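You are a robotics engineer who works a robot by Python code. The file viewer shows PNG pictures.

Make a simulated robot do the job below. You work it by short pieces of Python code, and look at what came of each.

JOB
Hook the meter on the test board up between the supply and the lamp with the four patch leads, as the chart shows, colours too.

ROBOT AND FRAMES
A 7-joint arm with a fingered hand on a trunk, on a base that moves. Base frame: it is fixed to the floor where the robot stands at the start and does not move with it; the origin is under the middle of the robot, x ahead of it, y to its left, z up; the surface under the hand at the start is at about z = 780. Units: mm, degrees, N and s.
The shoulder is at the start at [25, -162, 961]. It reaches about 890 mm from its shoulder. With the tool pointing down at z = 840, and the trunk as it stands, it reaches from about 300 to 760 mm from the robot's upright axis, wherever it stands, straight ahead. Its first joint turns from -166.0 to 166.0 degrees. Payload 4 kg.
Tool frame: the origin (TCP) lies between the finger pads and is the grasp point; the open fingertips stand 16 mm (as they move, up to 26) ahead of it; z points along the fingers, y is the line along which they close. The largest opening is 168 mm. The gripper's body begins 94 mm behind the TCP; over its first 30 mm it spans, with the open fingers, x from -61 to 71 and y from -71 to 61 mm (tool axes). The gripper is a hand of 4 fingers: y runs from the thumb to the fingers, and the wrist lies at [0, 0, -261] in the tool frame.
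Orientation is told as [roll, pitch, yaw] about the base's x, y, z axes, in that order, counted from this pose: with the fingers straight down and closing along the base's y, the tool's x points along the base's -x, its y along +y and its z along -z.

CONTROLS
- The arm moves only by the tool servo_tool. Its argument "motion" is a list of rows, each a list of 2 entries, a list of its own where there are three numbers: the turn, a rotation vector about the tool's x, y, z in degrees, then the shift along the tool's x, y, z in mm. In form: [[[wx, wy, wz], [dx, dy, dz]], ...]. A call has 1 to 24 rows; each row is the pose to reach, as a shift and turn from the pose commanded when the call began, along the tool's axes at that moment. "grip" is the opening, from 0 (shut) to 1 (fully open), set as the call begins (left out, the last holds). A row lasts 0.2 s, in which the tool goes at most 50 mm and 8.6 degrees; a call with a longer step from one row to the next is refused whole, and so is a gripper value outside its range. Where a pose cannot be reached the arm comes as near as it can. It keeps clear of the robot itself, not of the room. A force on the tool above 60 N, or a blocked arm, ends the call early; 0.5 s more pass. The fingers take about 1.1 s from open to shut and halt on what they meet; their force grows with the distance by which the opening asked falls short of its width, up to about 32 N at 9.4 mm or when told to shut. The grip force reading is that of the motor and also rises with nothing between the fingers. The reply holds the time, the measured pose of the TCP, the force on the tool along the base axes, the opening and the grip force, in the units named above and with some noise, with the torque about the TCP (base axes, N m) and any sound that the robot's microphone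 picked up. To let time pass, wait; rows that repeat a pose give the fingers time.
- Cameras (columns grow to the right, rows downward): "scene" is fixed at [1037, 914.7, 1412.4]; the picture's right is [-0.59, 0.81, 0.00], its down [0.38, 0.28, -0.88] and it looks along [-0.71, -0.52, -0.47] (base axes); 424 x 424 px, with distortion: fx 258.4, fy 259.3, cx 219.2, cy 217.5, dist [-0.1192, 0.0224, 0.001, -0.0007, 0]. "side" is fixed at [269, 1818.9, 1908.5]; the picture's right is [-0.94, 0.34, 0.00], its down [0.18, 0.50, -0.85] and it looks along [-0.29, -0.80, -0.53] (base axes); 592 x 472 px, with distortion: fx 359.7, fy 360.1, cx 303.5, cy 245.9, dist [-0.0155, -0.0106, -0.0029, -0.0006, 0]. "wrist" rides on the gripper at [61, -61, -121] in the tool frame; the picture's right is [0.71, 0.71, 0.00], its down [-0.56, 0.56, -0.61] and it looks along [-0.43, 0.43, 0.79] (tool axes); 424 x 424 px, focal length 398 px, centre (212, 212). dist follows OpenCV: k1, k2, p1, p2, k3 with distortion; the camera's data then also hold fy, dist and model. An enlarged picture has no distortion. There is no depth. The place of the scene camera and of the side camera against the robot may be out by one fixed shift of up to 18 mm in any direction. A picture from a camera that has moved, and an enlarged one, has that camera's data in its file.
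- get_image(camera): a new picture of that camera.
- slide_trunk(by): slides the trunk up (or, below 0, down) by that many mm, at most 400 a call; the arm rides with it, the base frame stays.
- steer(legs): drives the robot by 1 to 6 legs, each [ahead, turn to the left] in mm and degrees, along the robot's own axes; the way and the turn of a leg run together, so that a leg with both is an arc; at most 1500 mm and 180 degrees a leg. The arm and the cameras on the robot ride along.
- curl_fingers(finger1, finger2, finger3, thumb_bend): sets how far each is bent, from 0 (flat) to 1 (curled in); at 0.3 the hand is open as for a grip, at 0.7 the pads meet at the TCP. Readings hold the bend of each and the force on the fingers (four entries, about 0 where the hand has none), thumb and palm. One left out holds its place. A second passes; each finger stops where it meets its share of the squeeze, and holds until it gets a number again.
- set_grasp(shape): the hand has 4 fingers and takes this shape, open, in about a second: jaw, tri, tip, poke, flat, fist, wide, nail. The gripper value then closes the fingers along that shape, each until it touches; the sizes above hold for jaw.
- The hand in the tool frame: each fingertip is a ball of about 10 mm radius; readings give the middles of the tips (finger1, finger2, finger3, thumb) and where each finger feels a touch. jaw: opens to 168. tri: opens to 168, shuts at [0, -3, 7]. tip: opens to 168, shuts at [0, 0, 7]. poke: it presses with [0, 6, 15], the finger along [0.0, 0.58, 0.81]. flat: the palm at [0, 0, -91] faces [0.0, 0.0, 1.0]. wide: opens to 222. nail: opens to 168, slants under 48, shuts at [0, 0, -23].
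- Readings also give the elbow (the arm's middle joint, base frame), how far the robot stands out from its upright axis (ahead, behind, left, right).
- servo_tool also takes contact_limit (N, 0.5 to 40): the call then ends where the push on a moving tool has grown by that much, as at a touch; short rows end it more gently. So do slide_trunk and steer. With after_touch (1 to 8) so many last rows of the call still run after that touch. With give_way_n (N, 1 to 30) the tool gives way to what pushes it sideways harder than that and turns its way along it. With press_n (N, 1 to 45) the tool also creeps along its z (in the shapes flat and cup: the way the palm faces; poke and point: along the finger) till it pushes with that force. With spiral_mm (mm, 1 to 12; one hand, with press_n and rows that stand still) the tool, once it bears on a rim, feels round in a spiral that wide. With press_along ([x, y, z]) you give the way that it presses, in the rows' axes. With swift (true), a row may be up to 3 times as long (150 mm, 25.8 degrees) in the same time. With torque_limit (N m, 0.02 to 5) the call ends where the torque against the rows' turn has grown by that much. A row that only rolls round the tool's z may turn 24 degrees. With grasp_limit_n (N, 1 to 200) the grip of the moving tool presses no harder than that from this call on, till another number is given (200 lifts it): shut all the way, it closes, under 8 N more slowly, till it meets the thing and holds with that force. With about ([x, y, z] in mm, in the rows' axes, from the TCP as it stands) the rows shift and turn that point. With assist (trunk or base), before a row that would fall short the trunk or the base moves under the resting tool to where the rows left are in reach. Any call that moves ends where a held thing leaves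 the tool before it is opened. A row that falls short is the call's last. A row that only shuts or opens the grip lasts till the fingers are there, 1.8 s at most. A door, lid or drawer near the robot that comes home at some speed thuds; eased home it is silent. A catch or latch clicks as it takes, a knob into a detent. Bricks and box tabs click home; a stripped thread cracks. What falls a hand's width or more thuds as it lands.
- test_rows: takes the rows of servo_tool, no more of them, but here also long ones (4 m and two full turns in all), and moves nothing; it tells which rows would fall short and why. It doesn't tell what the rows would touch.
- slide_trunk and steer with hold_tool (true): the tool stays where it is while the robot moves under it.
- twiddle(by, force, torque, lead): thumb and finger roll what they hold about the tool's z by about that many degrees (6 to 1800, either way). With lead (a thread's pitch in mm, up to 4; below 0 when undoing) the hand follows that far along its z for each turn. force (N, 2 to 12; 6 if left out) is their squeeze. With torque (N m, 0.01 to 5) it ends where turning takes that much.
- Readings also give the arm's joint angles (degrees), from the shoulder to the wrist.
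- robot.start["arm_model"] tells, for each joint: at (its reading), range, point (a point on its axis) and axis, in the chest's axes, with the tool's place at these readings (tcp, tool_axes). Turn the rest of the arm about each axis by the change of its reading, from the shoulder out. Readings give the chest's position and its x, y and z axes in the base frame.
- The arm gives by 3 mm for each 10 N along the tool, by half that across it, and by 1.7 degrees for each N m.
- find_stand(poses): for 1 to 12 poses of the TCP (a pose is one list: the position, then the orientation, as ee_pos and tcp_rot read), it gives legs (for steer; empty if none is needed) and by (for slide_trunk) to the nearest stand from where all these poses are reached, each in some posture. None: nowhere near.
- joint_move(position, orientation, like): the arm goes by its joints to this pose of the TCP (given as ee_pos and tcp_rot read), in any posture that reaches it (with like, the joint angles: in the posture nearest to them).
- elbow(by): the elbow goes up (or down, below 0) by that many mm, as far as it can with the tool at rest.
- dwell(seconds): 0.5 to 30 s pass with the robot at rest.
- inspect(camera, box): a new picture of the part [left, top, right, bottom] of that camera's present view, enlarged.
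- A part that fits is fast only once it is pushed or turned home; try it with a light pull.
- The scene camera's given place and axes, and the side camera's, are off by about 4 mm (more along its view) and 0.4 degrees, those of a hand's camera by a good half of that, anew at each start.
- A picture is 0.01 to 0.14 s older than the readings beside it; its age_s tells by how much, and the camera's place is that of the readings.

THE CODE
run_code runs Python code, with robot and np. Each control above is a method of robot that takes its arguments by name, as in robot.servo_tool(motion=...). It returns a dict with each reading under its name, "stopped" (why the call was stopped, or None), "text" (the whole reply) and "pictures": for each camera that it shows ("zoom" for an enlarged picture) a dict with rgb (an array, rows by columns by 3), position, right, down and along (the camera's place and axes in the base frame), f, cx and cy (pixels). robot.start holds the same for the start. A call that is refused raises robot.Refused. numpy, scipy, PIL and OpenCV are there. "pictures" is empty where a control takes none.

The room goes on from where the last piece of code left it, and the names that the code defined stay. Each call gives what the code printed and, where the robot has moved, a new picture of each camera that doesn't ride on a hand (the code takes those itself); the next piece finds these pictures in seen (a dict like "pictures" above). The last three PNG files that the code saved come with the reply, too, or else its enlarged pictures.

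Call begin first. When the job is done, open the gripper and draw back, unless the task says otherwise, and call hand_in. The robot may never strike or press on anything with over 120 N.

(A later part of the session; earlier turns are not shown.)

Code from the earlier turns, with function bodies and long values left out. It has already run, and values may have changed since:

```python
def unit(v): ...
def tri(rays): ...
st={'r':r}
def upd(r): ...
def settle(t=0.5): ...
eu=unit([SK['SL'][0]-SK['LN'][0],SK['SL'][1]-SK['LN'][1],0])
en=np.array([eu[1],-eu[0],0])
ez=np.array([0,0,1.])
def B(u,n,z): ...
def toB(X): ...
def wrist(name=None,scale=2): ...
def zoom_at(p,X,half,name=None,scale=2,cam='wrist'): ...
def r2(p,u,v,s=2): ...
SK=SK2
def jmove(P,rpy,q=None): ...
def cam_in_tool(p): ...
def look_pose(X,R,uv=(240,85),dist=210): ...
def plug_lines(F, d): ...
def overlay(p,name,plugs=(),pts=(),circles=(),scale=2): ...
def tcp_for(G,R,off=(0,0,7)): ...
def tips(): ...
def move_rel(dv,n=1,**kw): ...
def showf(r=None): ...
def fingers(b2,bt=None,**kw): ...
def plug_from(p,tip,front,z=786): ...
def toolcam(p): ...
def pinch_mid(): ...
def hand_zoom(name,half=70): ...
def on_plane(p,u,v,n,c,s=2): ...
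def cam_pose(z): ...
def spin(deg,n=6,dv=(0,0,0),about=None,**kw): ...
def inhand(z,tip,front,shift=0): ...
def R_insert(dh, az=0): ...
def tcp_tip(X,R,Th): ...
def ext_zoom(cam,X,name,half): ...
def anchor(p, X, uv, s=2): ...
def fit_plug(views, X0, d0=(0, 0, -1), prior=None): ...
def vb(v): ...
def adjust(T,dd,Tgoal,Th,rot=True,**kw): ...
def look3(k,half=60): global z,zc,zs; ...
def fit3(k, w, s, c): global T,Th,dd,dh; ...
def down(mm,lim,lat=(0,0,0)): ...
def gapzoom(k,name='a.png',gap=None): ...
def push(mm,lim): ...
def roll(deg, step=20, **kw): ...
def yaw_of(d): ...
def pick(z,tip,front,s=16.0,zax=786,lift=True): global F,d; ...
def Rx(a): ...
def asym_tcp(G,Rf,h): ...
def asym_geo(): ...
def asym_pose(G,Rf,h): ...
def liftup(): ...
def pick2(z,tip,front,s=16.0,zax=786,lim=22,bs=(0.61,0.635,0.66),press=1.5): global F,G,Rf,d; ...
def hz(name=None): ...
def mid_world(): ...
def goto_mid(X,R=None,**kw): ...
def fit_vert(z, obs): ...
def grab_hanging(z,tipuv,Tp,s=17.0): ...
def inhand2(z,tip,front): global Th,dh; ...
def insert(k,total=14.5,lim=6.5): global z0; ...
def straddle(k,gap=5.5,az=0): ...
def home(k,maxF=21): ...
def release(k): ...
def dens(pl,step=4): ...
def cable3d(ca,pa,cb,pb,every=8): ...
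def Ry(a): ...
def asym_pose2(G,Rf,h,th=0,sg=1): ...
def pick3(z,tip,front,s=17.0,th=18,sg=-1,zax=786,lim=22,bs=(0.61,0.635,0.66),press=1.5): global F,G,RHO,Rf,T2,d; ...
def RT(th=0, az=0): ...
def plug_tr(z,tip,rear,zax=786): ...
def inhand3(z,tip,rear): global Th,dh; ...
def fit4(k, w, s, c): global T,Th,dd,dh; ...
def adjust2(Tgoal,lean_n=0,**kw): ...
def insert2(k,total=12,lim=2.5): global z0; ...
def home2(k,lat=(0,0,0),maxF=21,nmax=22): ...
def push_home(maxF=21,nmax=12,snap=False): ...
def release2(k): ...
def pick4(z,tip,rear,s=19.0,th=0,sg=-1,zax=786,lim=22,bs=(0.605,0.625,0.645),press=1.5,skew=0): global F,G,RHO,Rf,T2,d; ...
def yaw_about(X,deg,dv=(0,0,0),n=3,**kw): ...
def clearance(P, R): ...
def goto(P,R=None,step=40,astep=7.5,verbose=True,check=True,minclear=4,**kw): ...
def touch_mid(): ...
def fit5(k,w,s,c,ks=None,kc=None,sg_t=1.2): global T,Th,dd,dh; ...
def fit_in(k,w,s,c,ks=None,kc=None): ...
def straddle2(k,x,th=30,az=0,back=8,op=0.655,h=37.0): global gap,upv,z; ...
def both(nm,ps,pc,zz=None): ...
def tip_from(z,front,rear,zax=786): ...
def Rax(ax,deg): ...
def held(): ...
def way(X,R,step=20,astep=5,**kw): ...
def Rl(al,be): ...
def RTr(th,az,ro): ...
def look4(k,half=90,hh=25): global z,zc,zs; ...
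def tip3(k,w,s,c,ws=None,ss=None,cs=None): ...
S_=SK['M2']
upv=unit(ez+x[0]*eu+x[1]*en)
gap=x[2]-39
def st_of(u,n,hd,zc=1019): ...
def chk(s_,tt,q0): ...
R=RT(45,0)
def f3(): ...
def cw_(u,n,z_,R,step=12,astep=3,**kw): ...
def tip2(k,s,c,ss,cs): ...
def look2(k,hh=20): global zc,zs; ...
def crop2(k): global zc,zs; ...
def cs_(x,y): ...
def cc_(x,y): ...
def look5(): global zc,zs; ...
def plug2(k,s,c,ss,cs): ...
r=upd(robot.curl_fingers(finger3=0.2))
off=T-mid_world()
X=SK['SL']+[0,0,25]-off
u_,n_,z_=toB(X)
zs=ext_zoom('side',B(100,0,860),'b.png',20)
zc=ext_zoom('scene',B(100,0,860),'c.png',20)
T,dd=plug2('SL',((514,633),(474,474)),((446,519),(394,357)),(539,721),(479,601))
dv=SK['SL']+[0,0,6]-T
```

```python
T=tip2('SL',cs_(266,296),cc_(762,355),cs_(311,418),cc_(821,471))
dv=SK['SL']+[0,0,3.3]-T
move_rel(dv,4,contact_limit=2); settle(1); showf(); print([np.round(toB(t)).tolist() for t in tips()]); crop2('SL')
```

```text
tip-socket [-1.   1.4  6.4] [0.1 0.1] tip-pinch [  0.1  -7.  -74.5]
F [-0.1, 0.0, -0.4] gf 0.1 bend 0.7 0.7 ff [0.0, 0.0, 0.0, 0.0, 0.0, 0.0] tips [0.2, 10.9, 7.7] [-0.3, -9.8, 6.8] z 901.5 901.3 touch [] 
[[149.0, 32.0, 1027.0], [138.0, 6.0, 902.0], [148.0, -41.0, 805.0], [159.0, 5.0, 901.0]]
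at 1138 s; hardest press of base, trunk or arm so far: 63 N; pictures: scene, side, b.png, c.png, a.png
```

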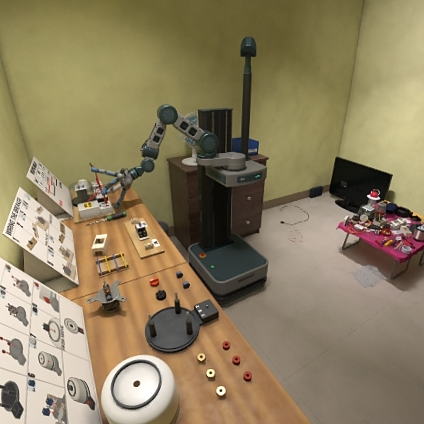

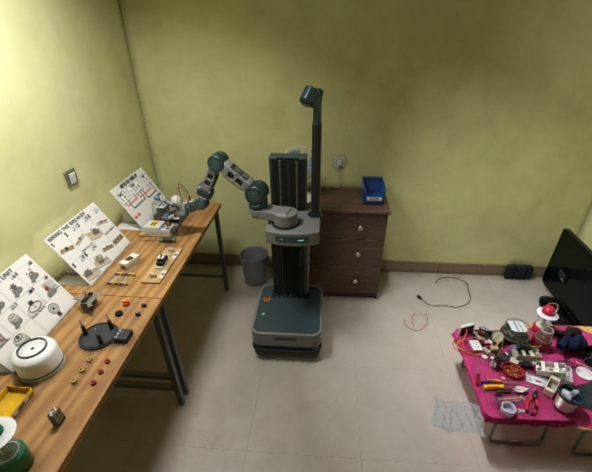

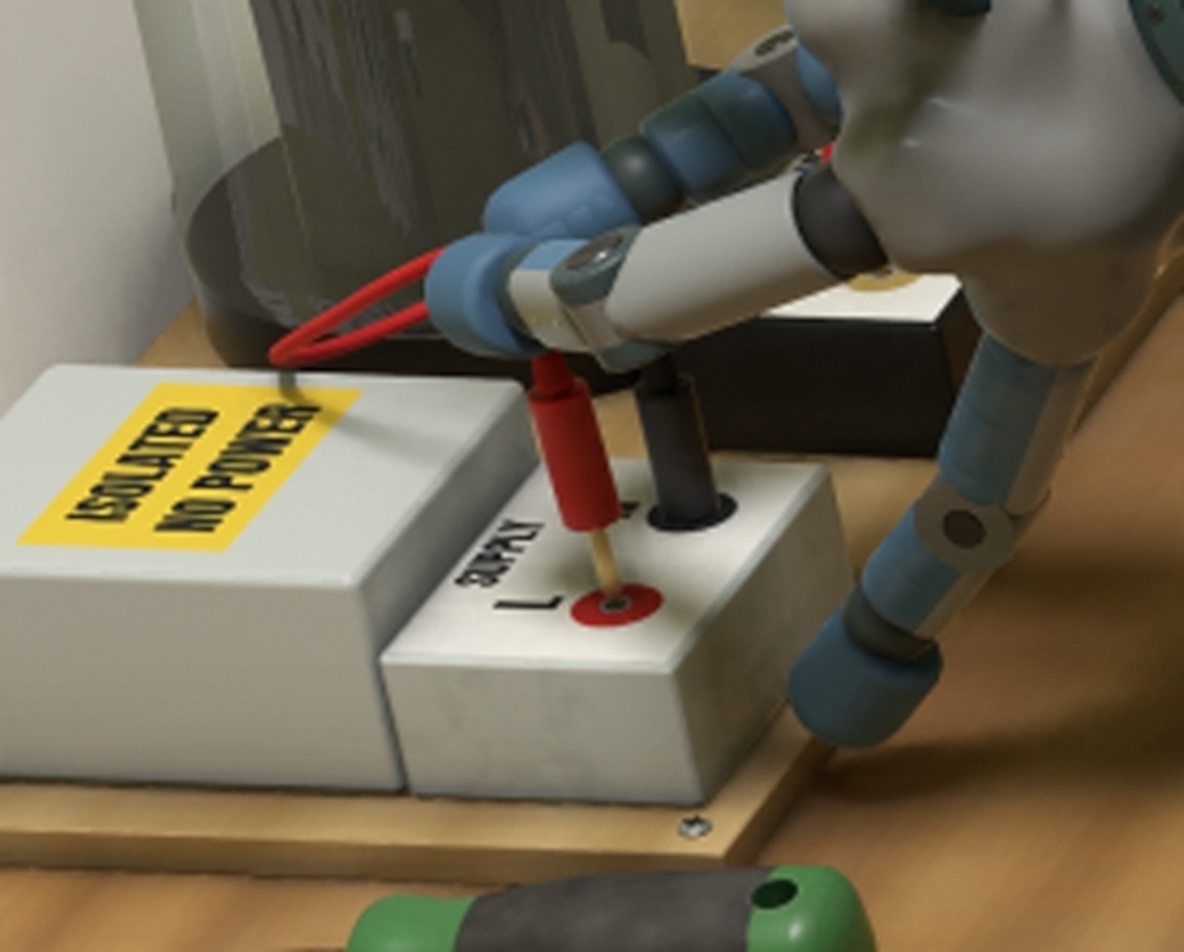

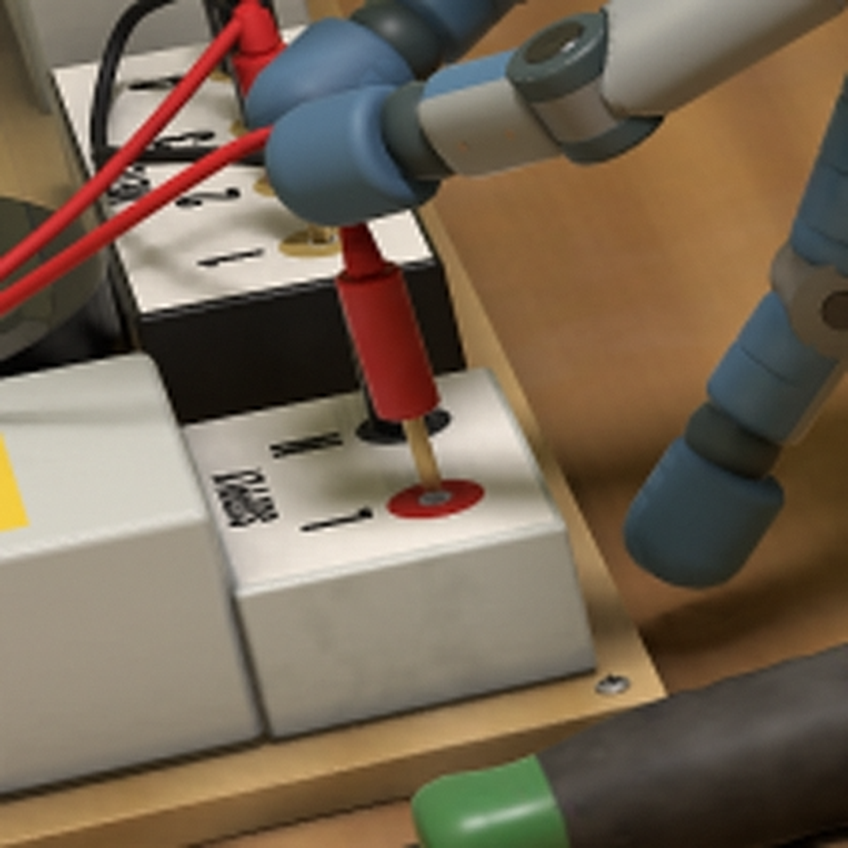

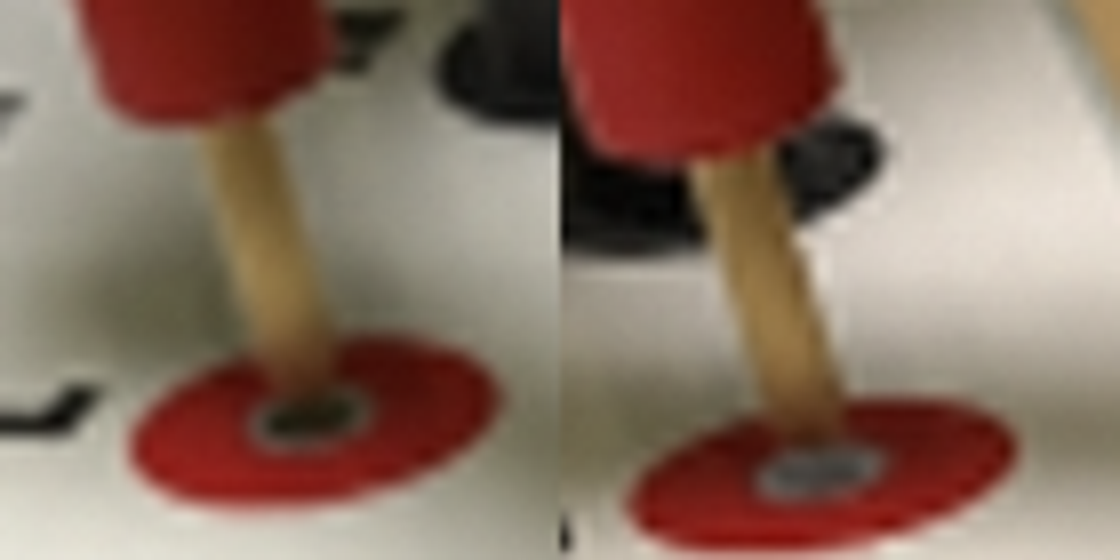

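```python
T=tip2('SL',cs_(301,360),cc_(808,413),cs_(311,418),cc_(821,471))
move_rel(np.array([0,0,-4.0]),5,contact_limit=2); showf()
move_rel(np.array([0,0,-4.0])-3.5*en+1*eu,5,contact_limit=2); settle(1); showf(); print(st['r']['finger forces'],[np.round(toB(t)).tolist() for t in tips()]); crop2('SL')
```

```text
tip-socket [-0.3 -0.   3.1] [0.1 0.1] tip-pinch [ -0.1  -5.5 -75. ]
F [0.5, 0.7, 0.4] gf 0.1 bend 0.7 0.7 ff [0.1, 0.0, 0.0, 0.1, 0.1, 0.0] tips [0.2, 10.9, 7.7] [-0.3, -9.8, 6.8] z 898.5 898.3 touch [] 
F [0.1, -0.2, -0.4] gf 0.1 bend 0.7 0.7 ff [0.0, 0.0, 0.0, 0.0, 0.0, 0.0] tips [0.2, 10.9, 7.7] [-0.3, -9.8, 6.8] z 893.4 893.2 touch [] 
[0.0, 0.0, 0.0, 0.0, 0.0, 0.0] [[149.0, 29.0, 1019.0], [137.0, 3.0, 893.0], [148.0, -45.0, 797.0], [158.0, 2.0, 893.0]]
at 1142 s; hardest press of base, trunk or arm so far: 63 N; pictures: scene, side, b.png, c.png, a.png
```

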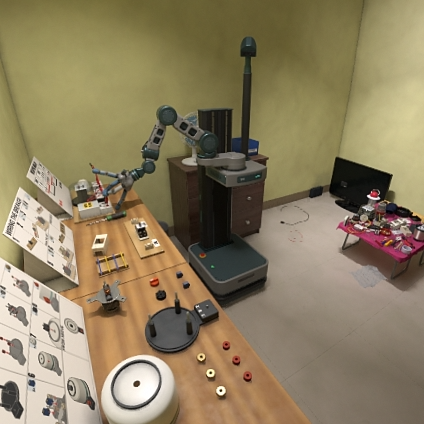

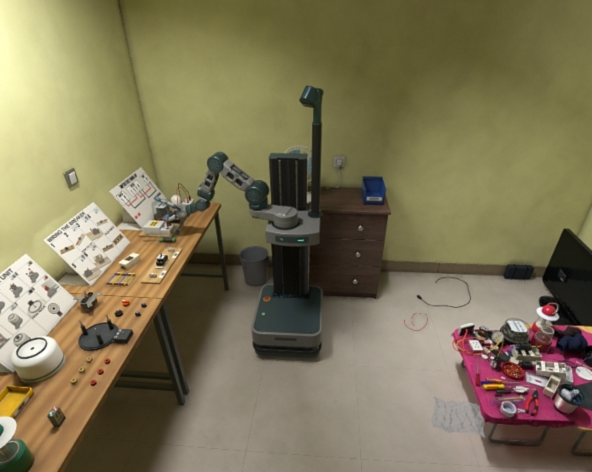

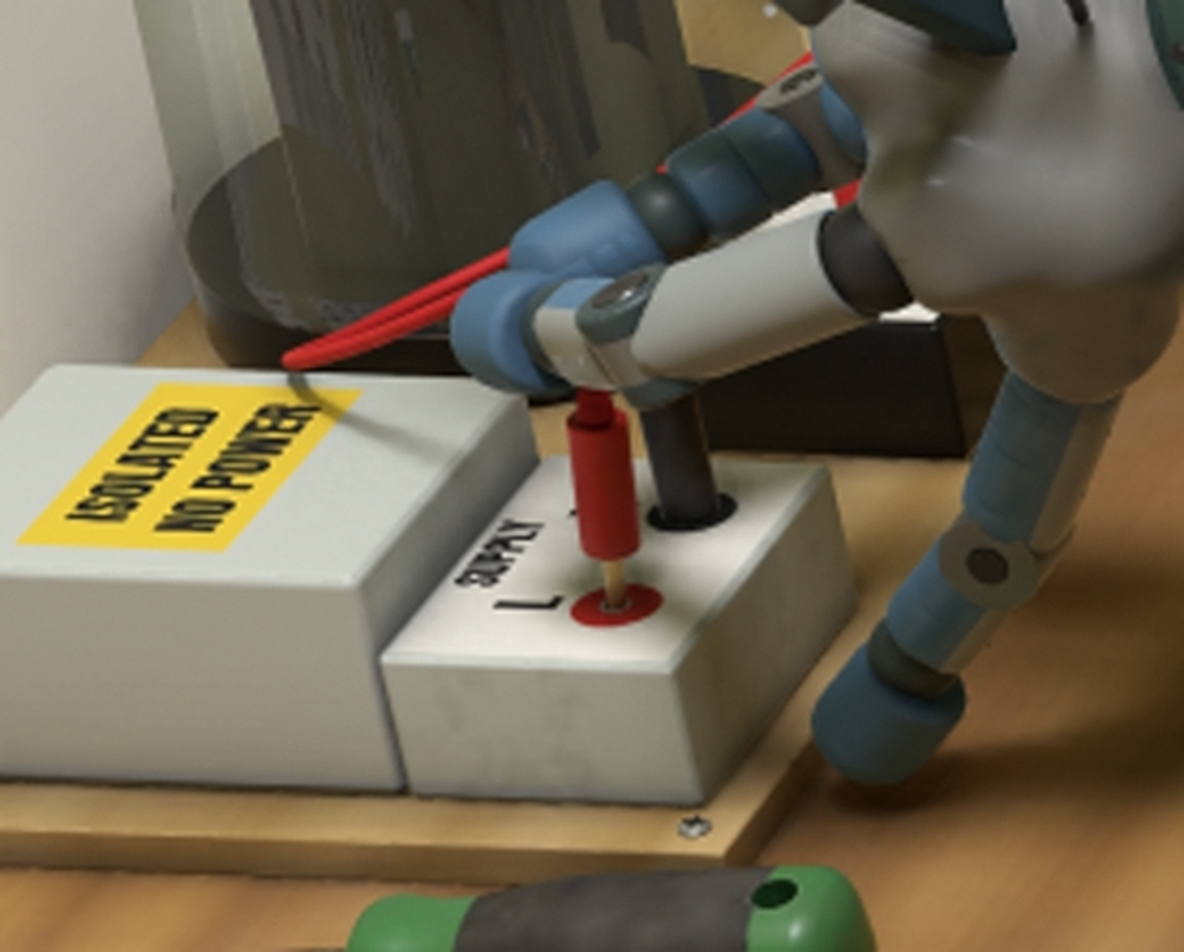

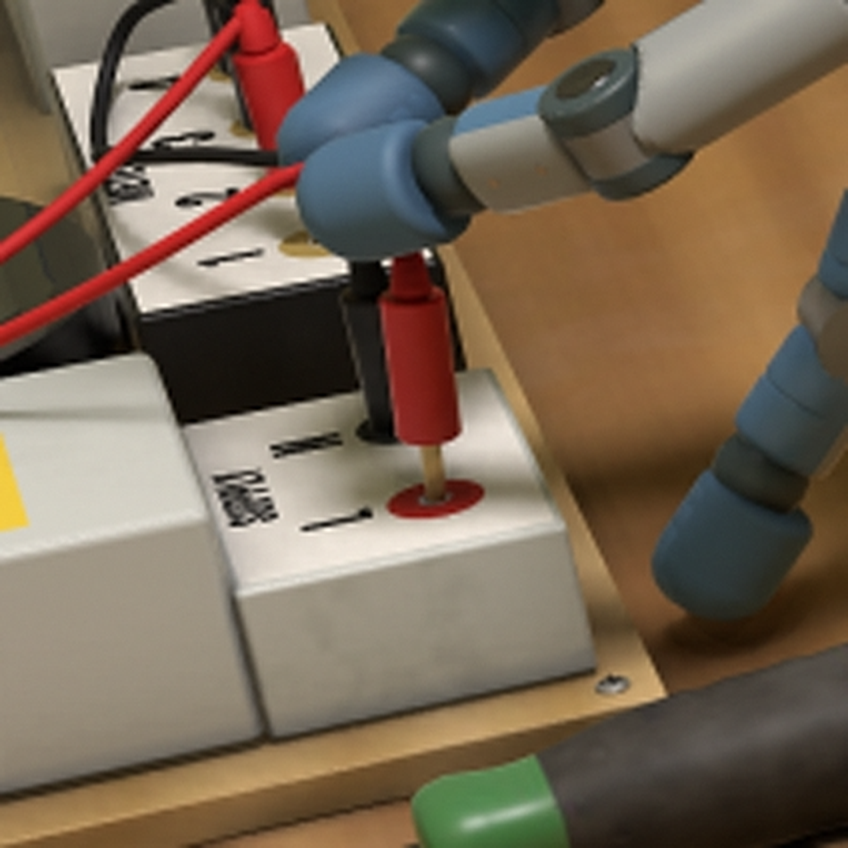

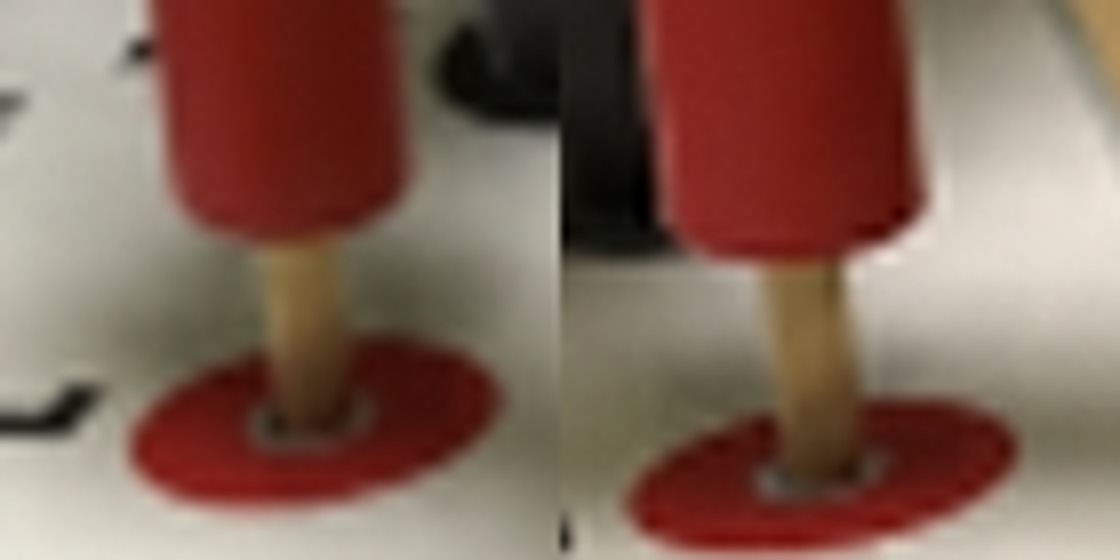

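```python
move_rel(2*en,2); fingers(0.68); fingers(0.645); settle(1)
zs=ext_zoom('side',SK['SL']+[0,0,25],'a.png',14)
move_rel(-35*en+6*ez,9,contact_limit=3); move_rel(-50*en+50*ez,6); settle(1)
zs=ext_zoom('side',B(80,0,850),'b.png',20); zc=ext_zoom('scene',B(80,0,850),'c.png',20)
```

```text
F [-0.4, -0.3, 0.4] gf 0.1 bend 0.68 0.68 ff [0.0, 0.0, 0.0, 0.0, 0.0, 0.0] tips [0.3, 14.3, 7.4] [0.1, -14.1, 6.6] z 895.2 895.1 touch [] 
F [-0.5, 0.1, -0.5] gf 0.0 bend 0.64 0.64 ff [0.1, 0.0, 0.0, 0.0, 0.1, 0.0] tips [0.1, 21.8, 7.0] [0.0, -21.9, 7.0] z 895.2 894.9 touch []
at 1151 s; hardest press of base, trunk or arm so far: 63 N; pictures: scene, side, a.png, b.png, c.png
```

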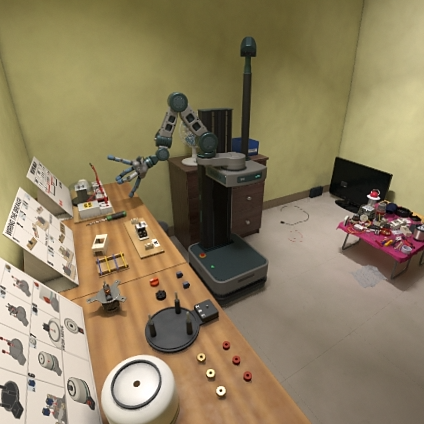

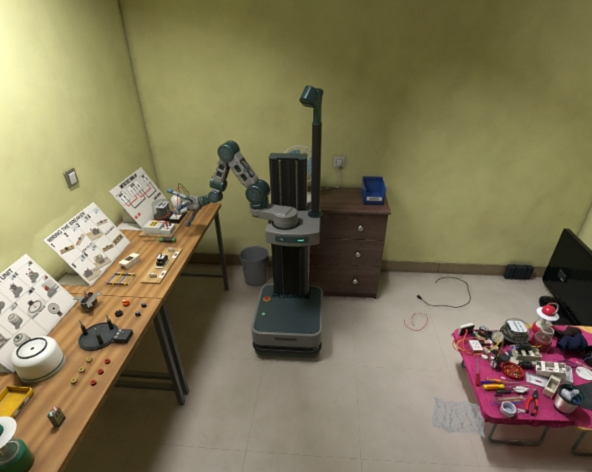

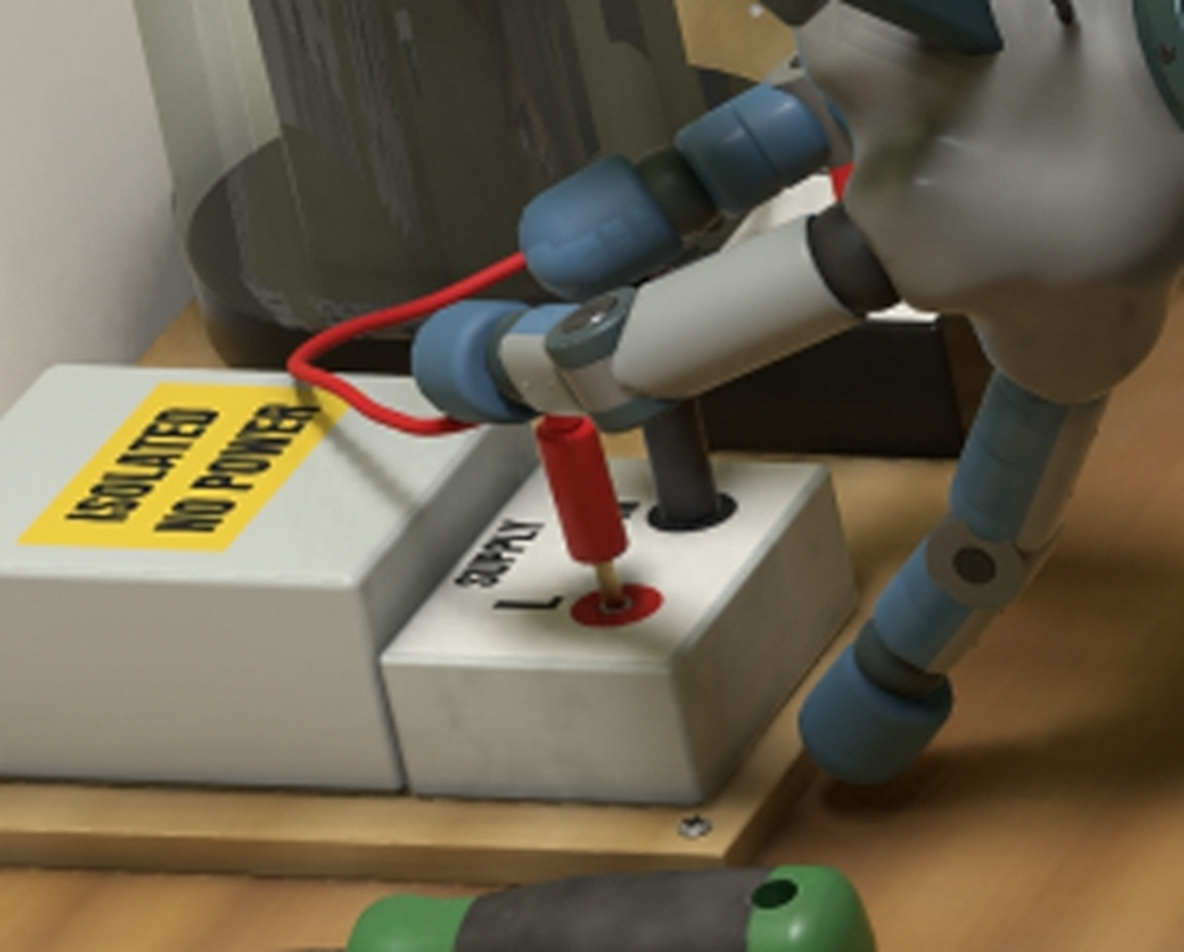

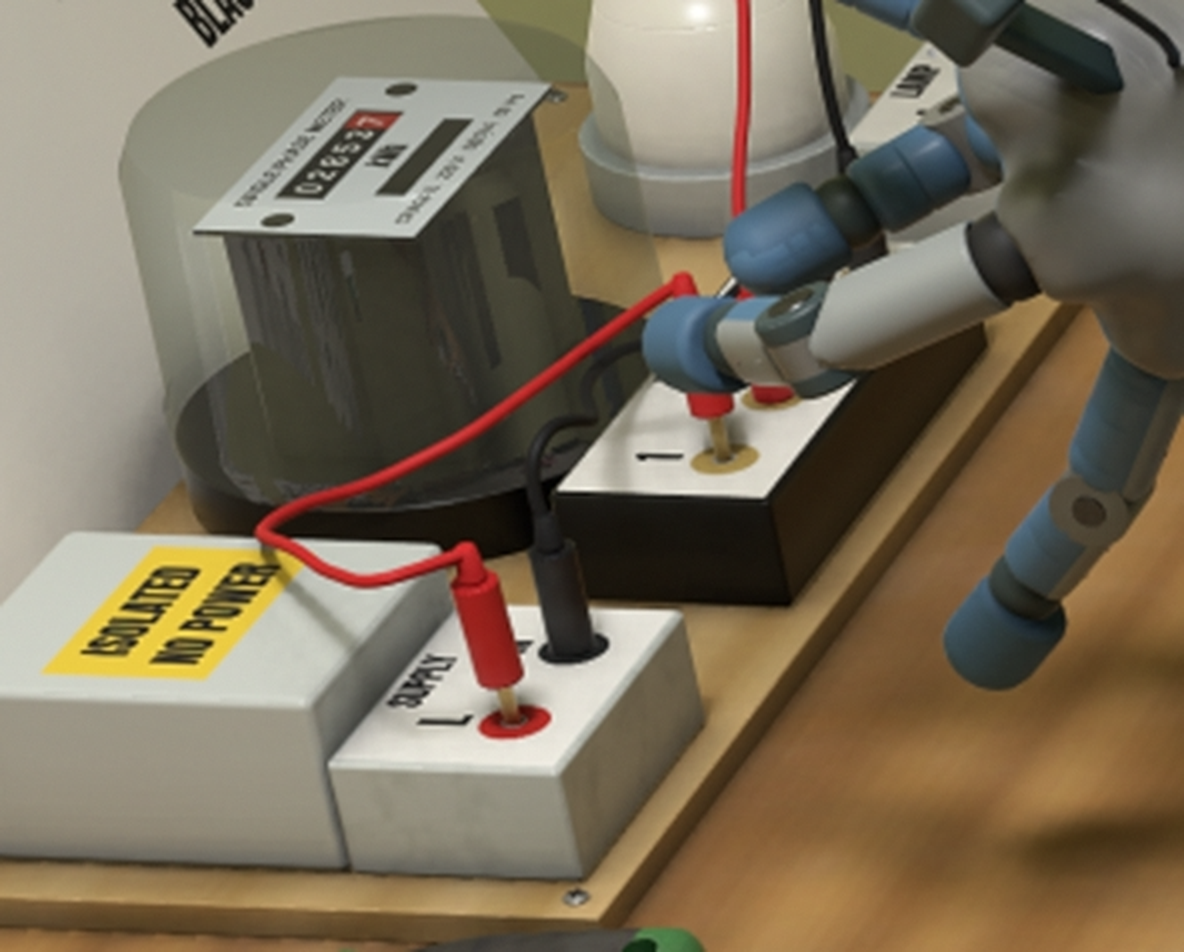

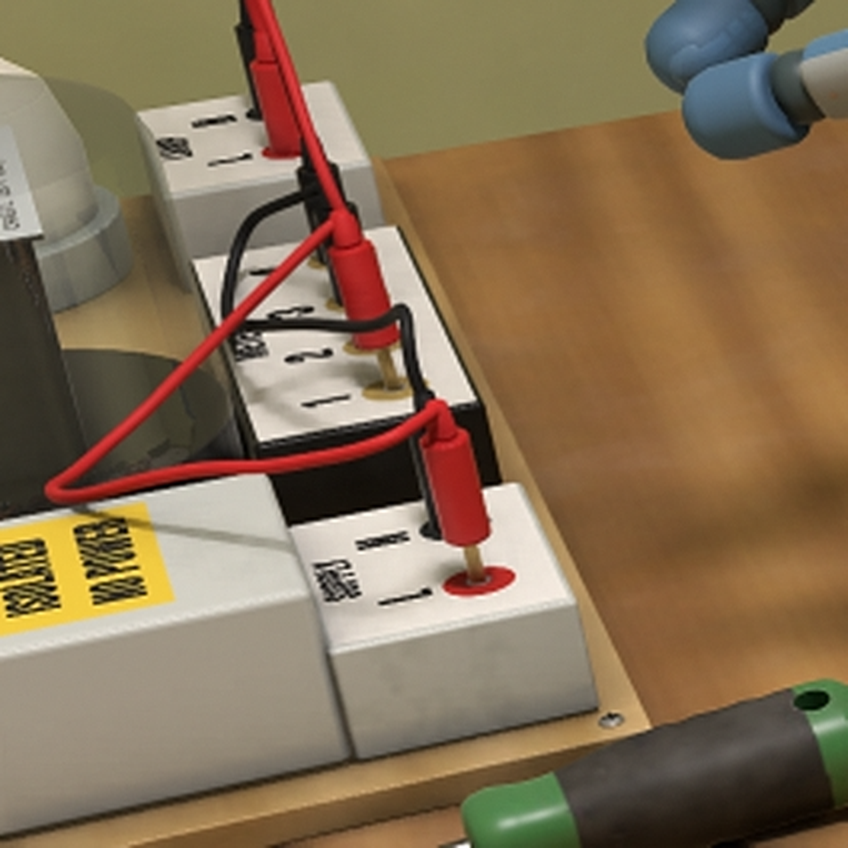

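```python
def fit_ext(k,s,c):
    X,e=tri([r2(anchor(zs,SK[k],s[0]),*s[1]),r2(anchor(zc,SK[k],c[0]),*c[1])]); v=vb(X-SK[k]); L=np.linalg.norm(v)
    print('top',v,np.round(e,1),'lean',np.degrees(v[:2]/v[2]),'depth %.1f'%(57-L)); return np.array([v[0]/v[2],v[1]/v[2],L])
xSL=fit_ext('SL',((515,721),(467,547)),((478,580),(438,405)))
xM1=fit_ext('M1',((725,458),(682,277)),((393,389),(342,213)))
fingers(0.55); r=upd(robot.curl_fingers(finger3=1.0)); settle(1); fingers(0.655); print(st['r']['fingertips'])
r=upd(robot.slide_trunk(by=-80,hold_tool=True)); print(r['stopped'],r['joint angles'])
def pre(k,x,az,back):
    global upv,gap,R,X,S_
    S_=SK[k]; upv=unit(ez+x[0]*eu+x[1]*en); gap=x[2]-39; R=RT(30,az); X=S_+upv*(gap+37)
    goto(tcp_for(X-back*unit(R[:,2]*[1,1,0]),R),R,8,4,contact_limit=3); settle()
pre('SL',xSL,-10,30); pre('SL',xSL,-10,6); showf(); print(vb(mid_world()-X))
p=wrist(); z=zoom_at(p,S_+[0,0,gap+15],100); overlay(z,'a.png',[(S_+upv*gap,-upv)],pts=[mid_world()],circles=[(S_,9)])
zs=ext_zoom('side',S_+[0,0,25],'b.png',14); zc=ext_zoom('scene',S_+[0,0,25],'c.png',14)
```

```text
top [ 3.5  0.3 52.5] [0.4 0.4] lean [3.8 0.3] depth 4.4
top [-2.1  2.3 54. ] [0. 0.] lean [-2.2  2.4] depth 3.0
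F [-0.2, 0.5, -0.7] gf 0.0 bend 0.55 0.55 ff [0.0, 0.0, 0.1, 0.0, 0.0, 0.0] tips [0.4, 40.2, 6.3] [-0.6, -40.8, 7.4] z 950.1 948.3 touch [] 
F [-0.7, -0.6, -0.7] gf 0.0 bend 0.65 0.65 ff [0.1, 0.0, 0.0, 0.0, 0.0, 0.1] tips [0.3, 19.8, 5.8] [-0.2, -19.7, 7.0] z 950.1 949.0 touch [] 
[[125.9, 0.1, -15.3], [0.3, 19.8, 5.8], [24.3, 0.0, -32.1], [-0.2, -19.7, 7.0]]
None [109.6, -10.3, 8.9, 138.9, -9.6, -35.2, 80.9]
goto [ 370.6 -259.1  877.3] err [-0.2 -1.   0.8] 0.4 F [-0.2, -0.4, 0.1] q [94.0, -0.3, 26.7, 124.3, 6.8, -31.0, 96.9] 
goto [ 390.6 -272.4  877.3] err [0.2 0.5 0.4] 0.3 F [0.8, 0.9, -0.4] q [94.1, 0.1, 30.0, 117.7, 6.3, -27.3, 96.2] 
F [0.2, 0.4, 0.3] gf 0.0 bend 0.65 0.65 ff [0.0, 0.1, 0.0, 0.0, 0.0, 0.0] tips [0.3, 19.8, 5.8] [-0.2, -19.7, 7.0] z 874.3 873.3 touch [] 
[ 0.4 -6.4  0.1]
at 1164 s; hardest press of base, trunk or arm so far: 63 N; pictures: scene, side, a.png, b.png, c.png
```

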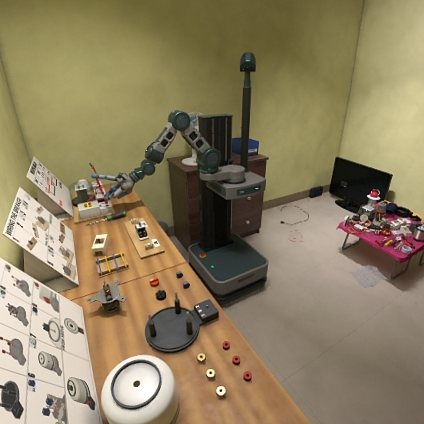

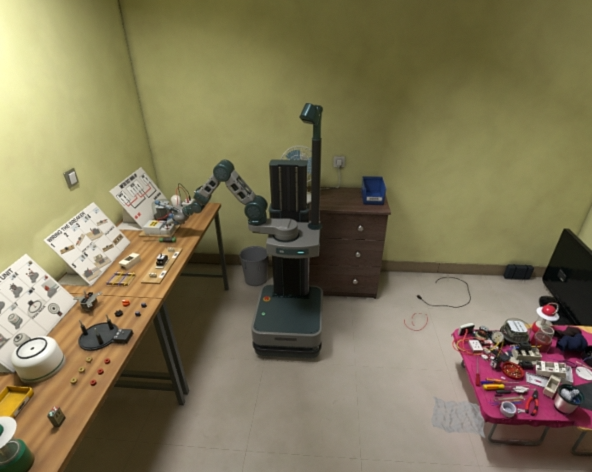

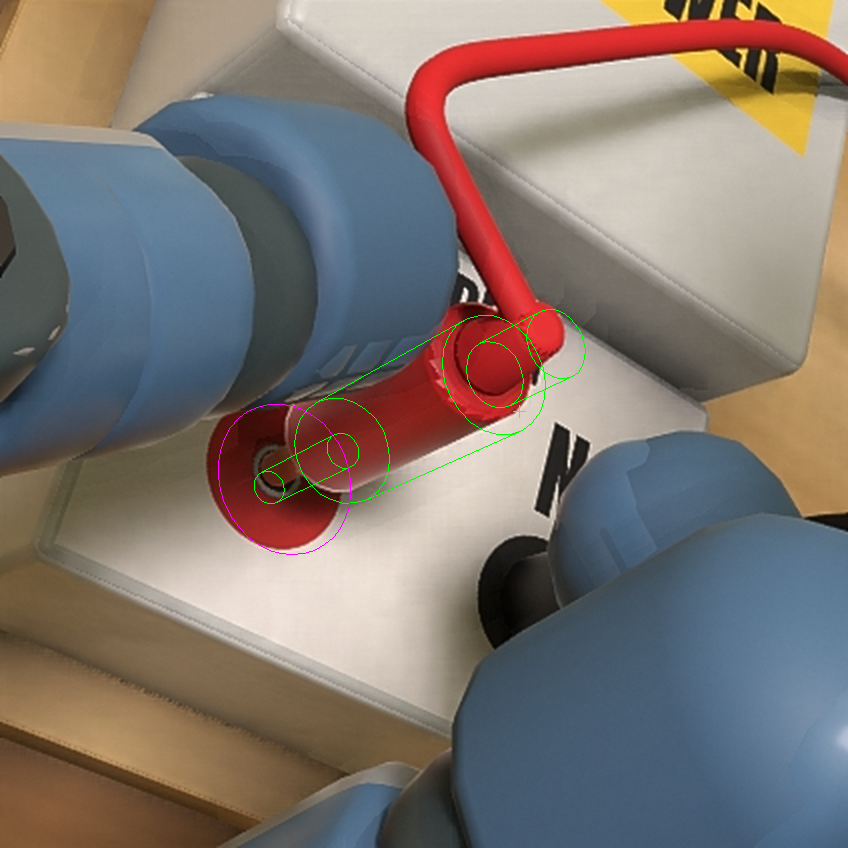

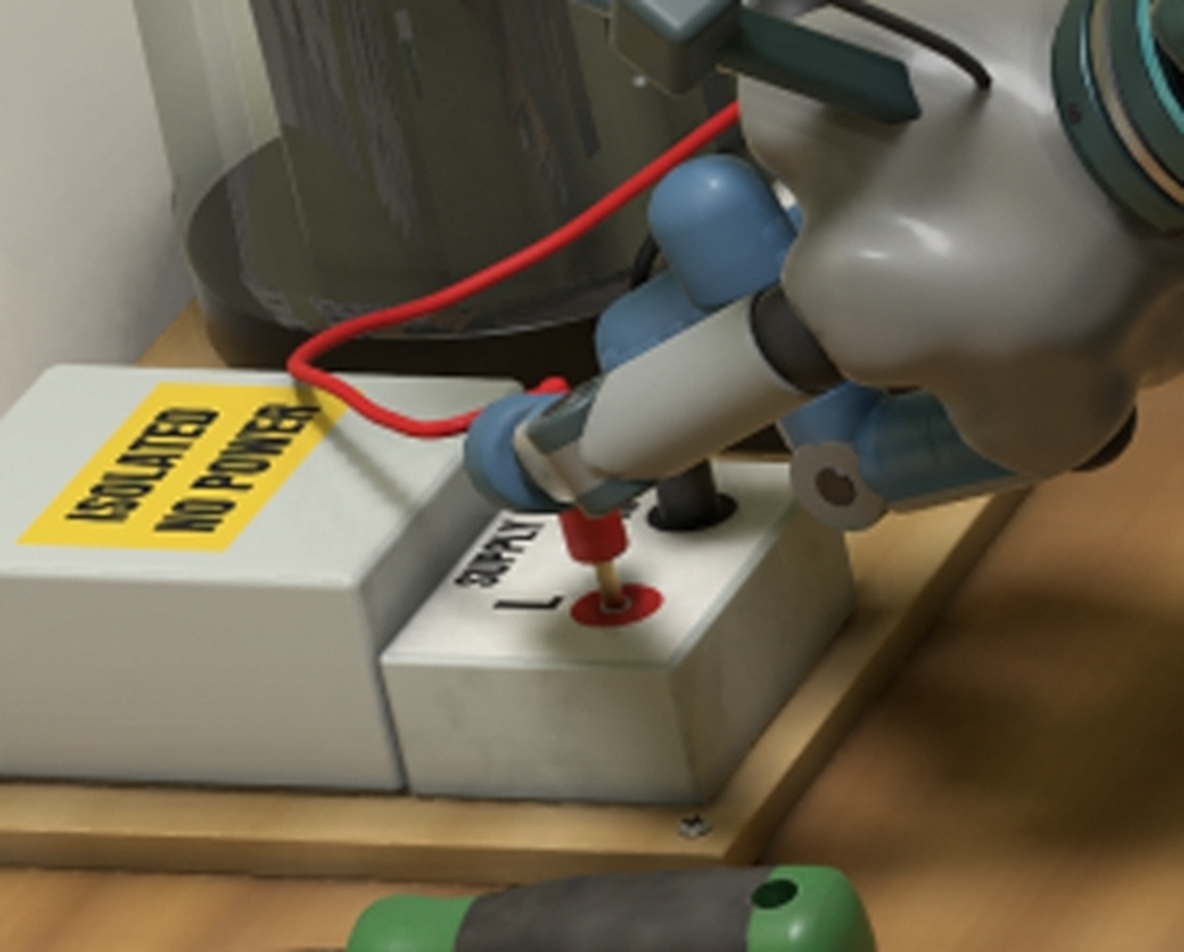

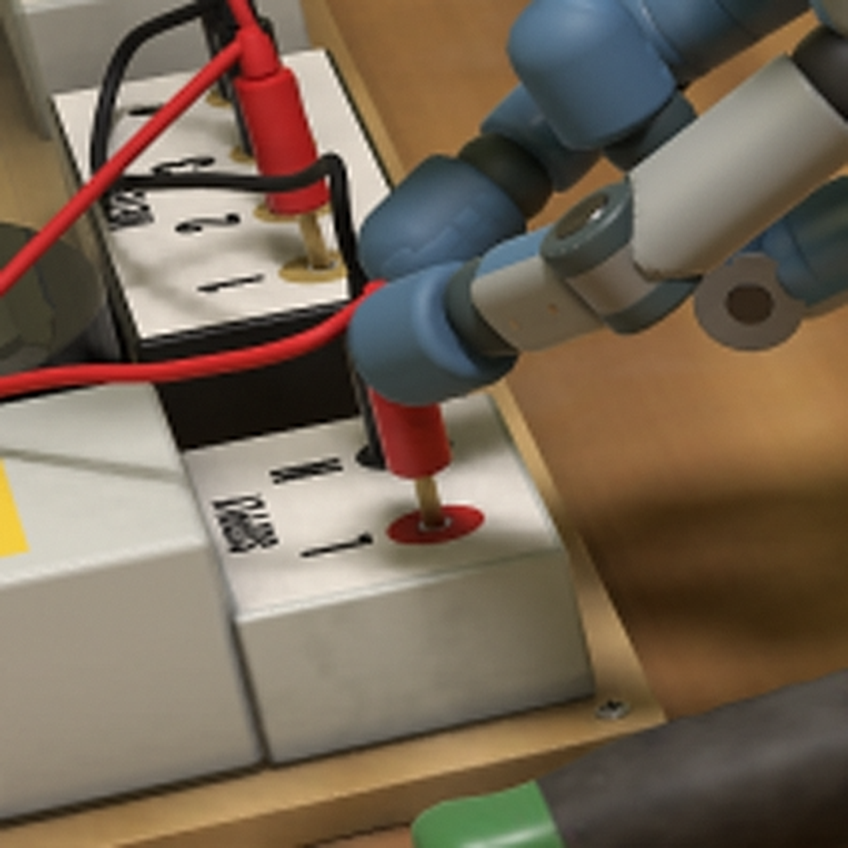

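```python
move_rel(7.2*en+0.8*eu,4,contact_limit=3); settle(); print(vb(mid_world()-X))
upd(robot.servo_tool(motion=[[[0,0,0],[0,0,0]]],grasp_limit_n=200))
fingers(0.70); settle(); showf(); settle(); showf(); print(vb(mid_world()-S_))
p=wrist(); z=zoom_at(p,S_+[0,0,gap+15],100); overlay(z,'a.png',[(S_+upv*gap,-upv)],pts=[mid_world()],circles=[(S_,9)])
zs=ext_zoom('side',S_+[0,0,25],'b.png',14); zc=ext_zoom('scene',S_+[0,0,25],'c.png',14)
```

```text
[-0.5  0.8  0.4]
F [-0.4, -1.3, 3.6] gf 5.8 bend 0.69 0.71 ff [0.0, 6.3, 0.0, 0.0, 5.3, 0.1] tips [0.0, 10.3, 7.5] [0.2, -9.0, 6.1] z 872.9 873.7 touch [[-2.9, 5.1, 11.9], [-1.4, -3.2, 10.1]] 
F [-0.4, 0.0, 2.6] gf 4.2 bend 0.71 0.73 ff [0.1, 4.5, 0.0, 0.0, 3.7, 0.0] tips [0.0, 7.7, 6.0] [-0.4, -6.0, 4.3] z 874.0 874.5 touch [[-4.1, 3.5, 11.7], [-1.8, -5.2, 14.0]] 
F [-0.7, 0.3, 3.2] gf 4.2 bend 0.71 0.73 ff [0.0, 4.5, 0.0, 0.0, 3.7, 0.0] tips [0.0, 7.7, 6.0] [-0.4, -6.0, 4.3] z 874.0 874.5 touch [[-3.7, 4.4, 12.7], [-2.1, -4.5, 14.5]] 
[ 3.   0.9 50.9]
at 1168 s; hardest press of base, trunk or arm so far: 63 N; pictures: scene, side, a.png, b.png, c.png
```

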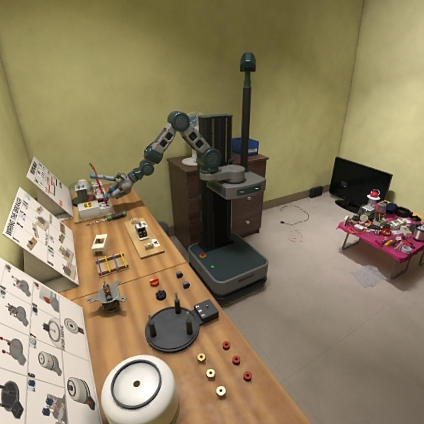

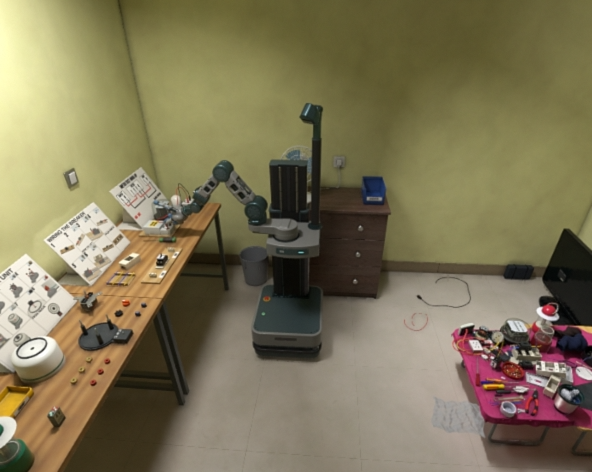

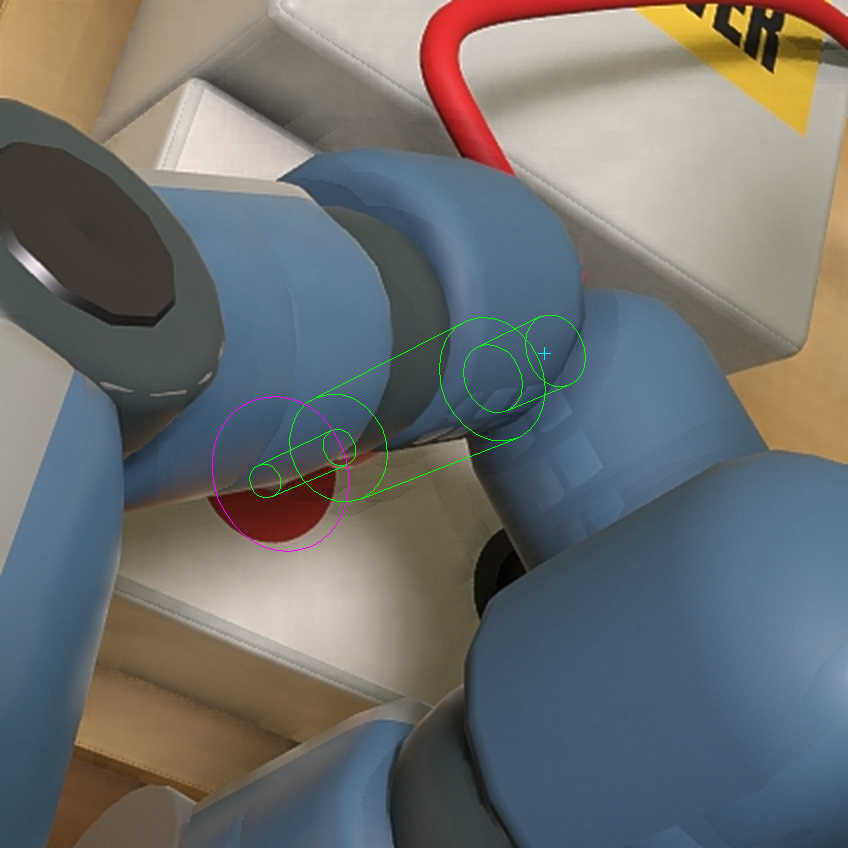

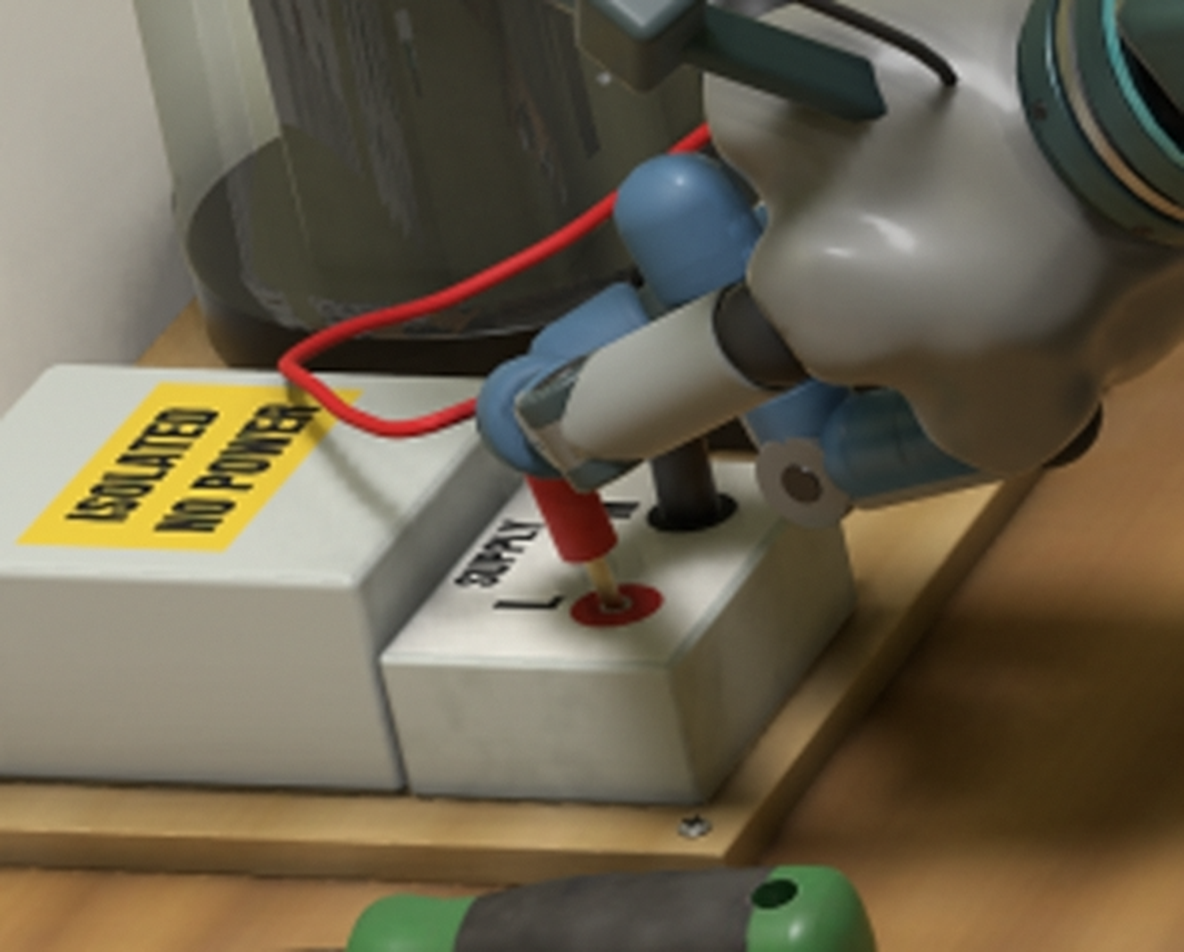

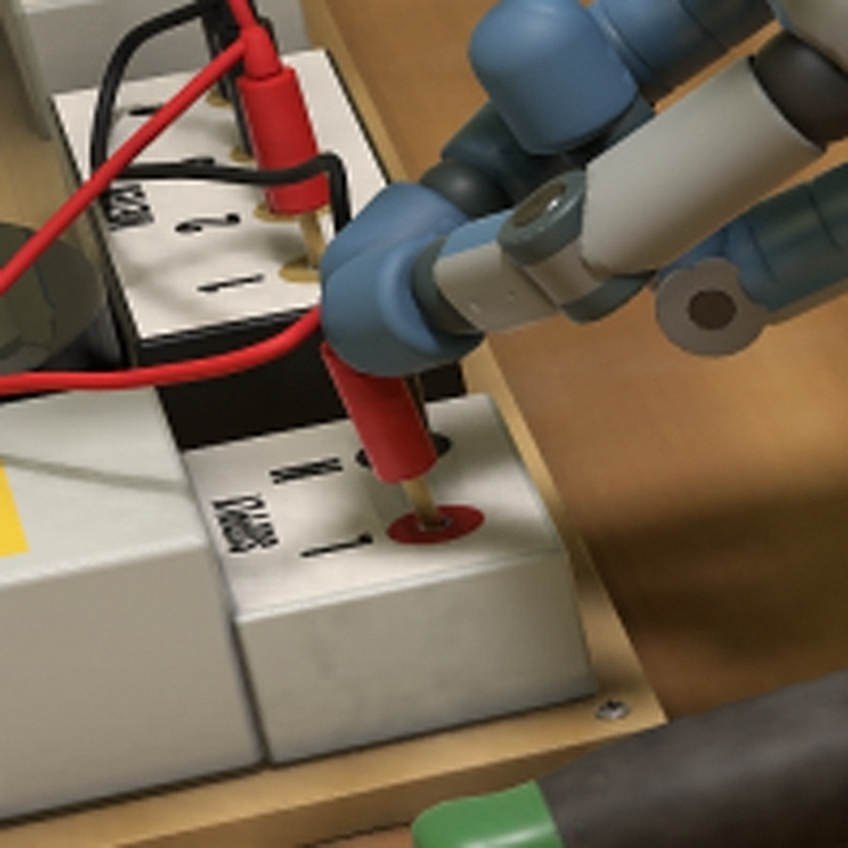

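```python
fingers(0.655); settle(1); showf()
p=wrist(); z=zoom_at(p,S_+[0,0,gap+15],100); overlay(z,'a.png',pts=[mid_world()],circles=[(S_,9)])
zs=ext_zoom('side',S_+[0,0,25],'b.png',14); zc=ext_zoom('scene',S_+[0,0,25],'c.png',14); print(vb(mid_world()-S_))
```

```text
F [-1.1, 0.7, -0.1] gf 0.0 bend 0.65 0.64 ff [0.0, 0.1, 0.1, 0.0, 0.0, 0.0] tips [-0.3, 19.8, 6.8] [-0.6, -21.6, 6.6] z 871.0 870.9 touch [] 
F [0.3, -0.2, 0.0] gf 0.1 bend 0.65 0.65 ff [0.0, 0.0, 0.0, 0.0, 0.1, 0.0] tips [-0.3, 19.8, 6.8] [-0.5, -20.2, 6.7] z 871.0 871.0 touch [] 
[ 3.5  1.3 47.7]
at 1170 s; hardest press of base, trunk or arm so far: 63 N; pictures: scene, side, a.png, b.png, c.png
```

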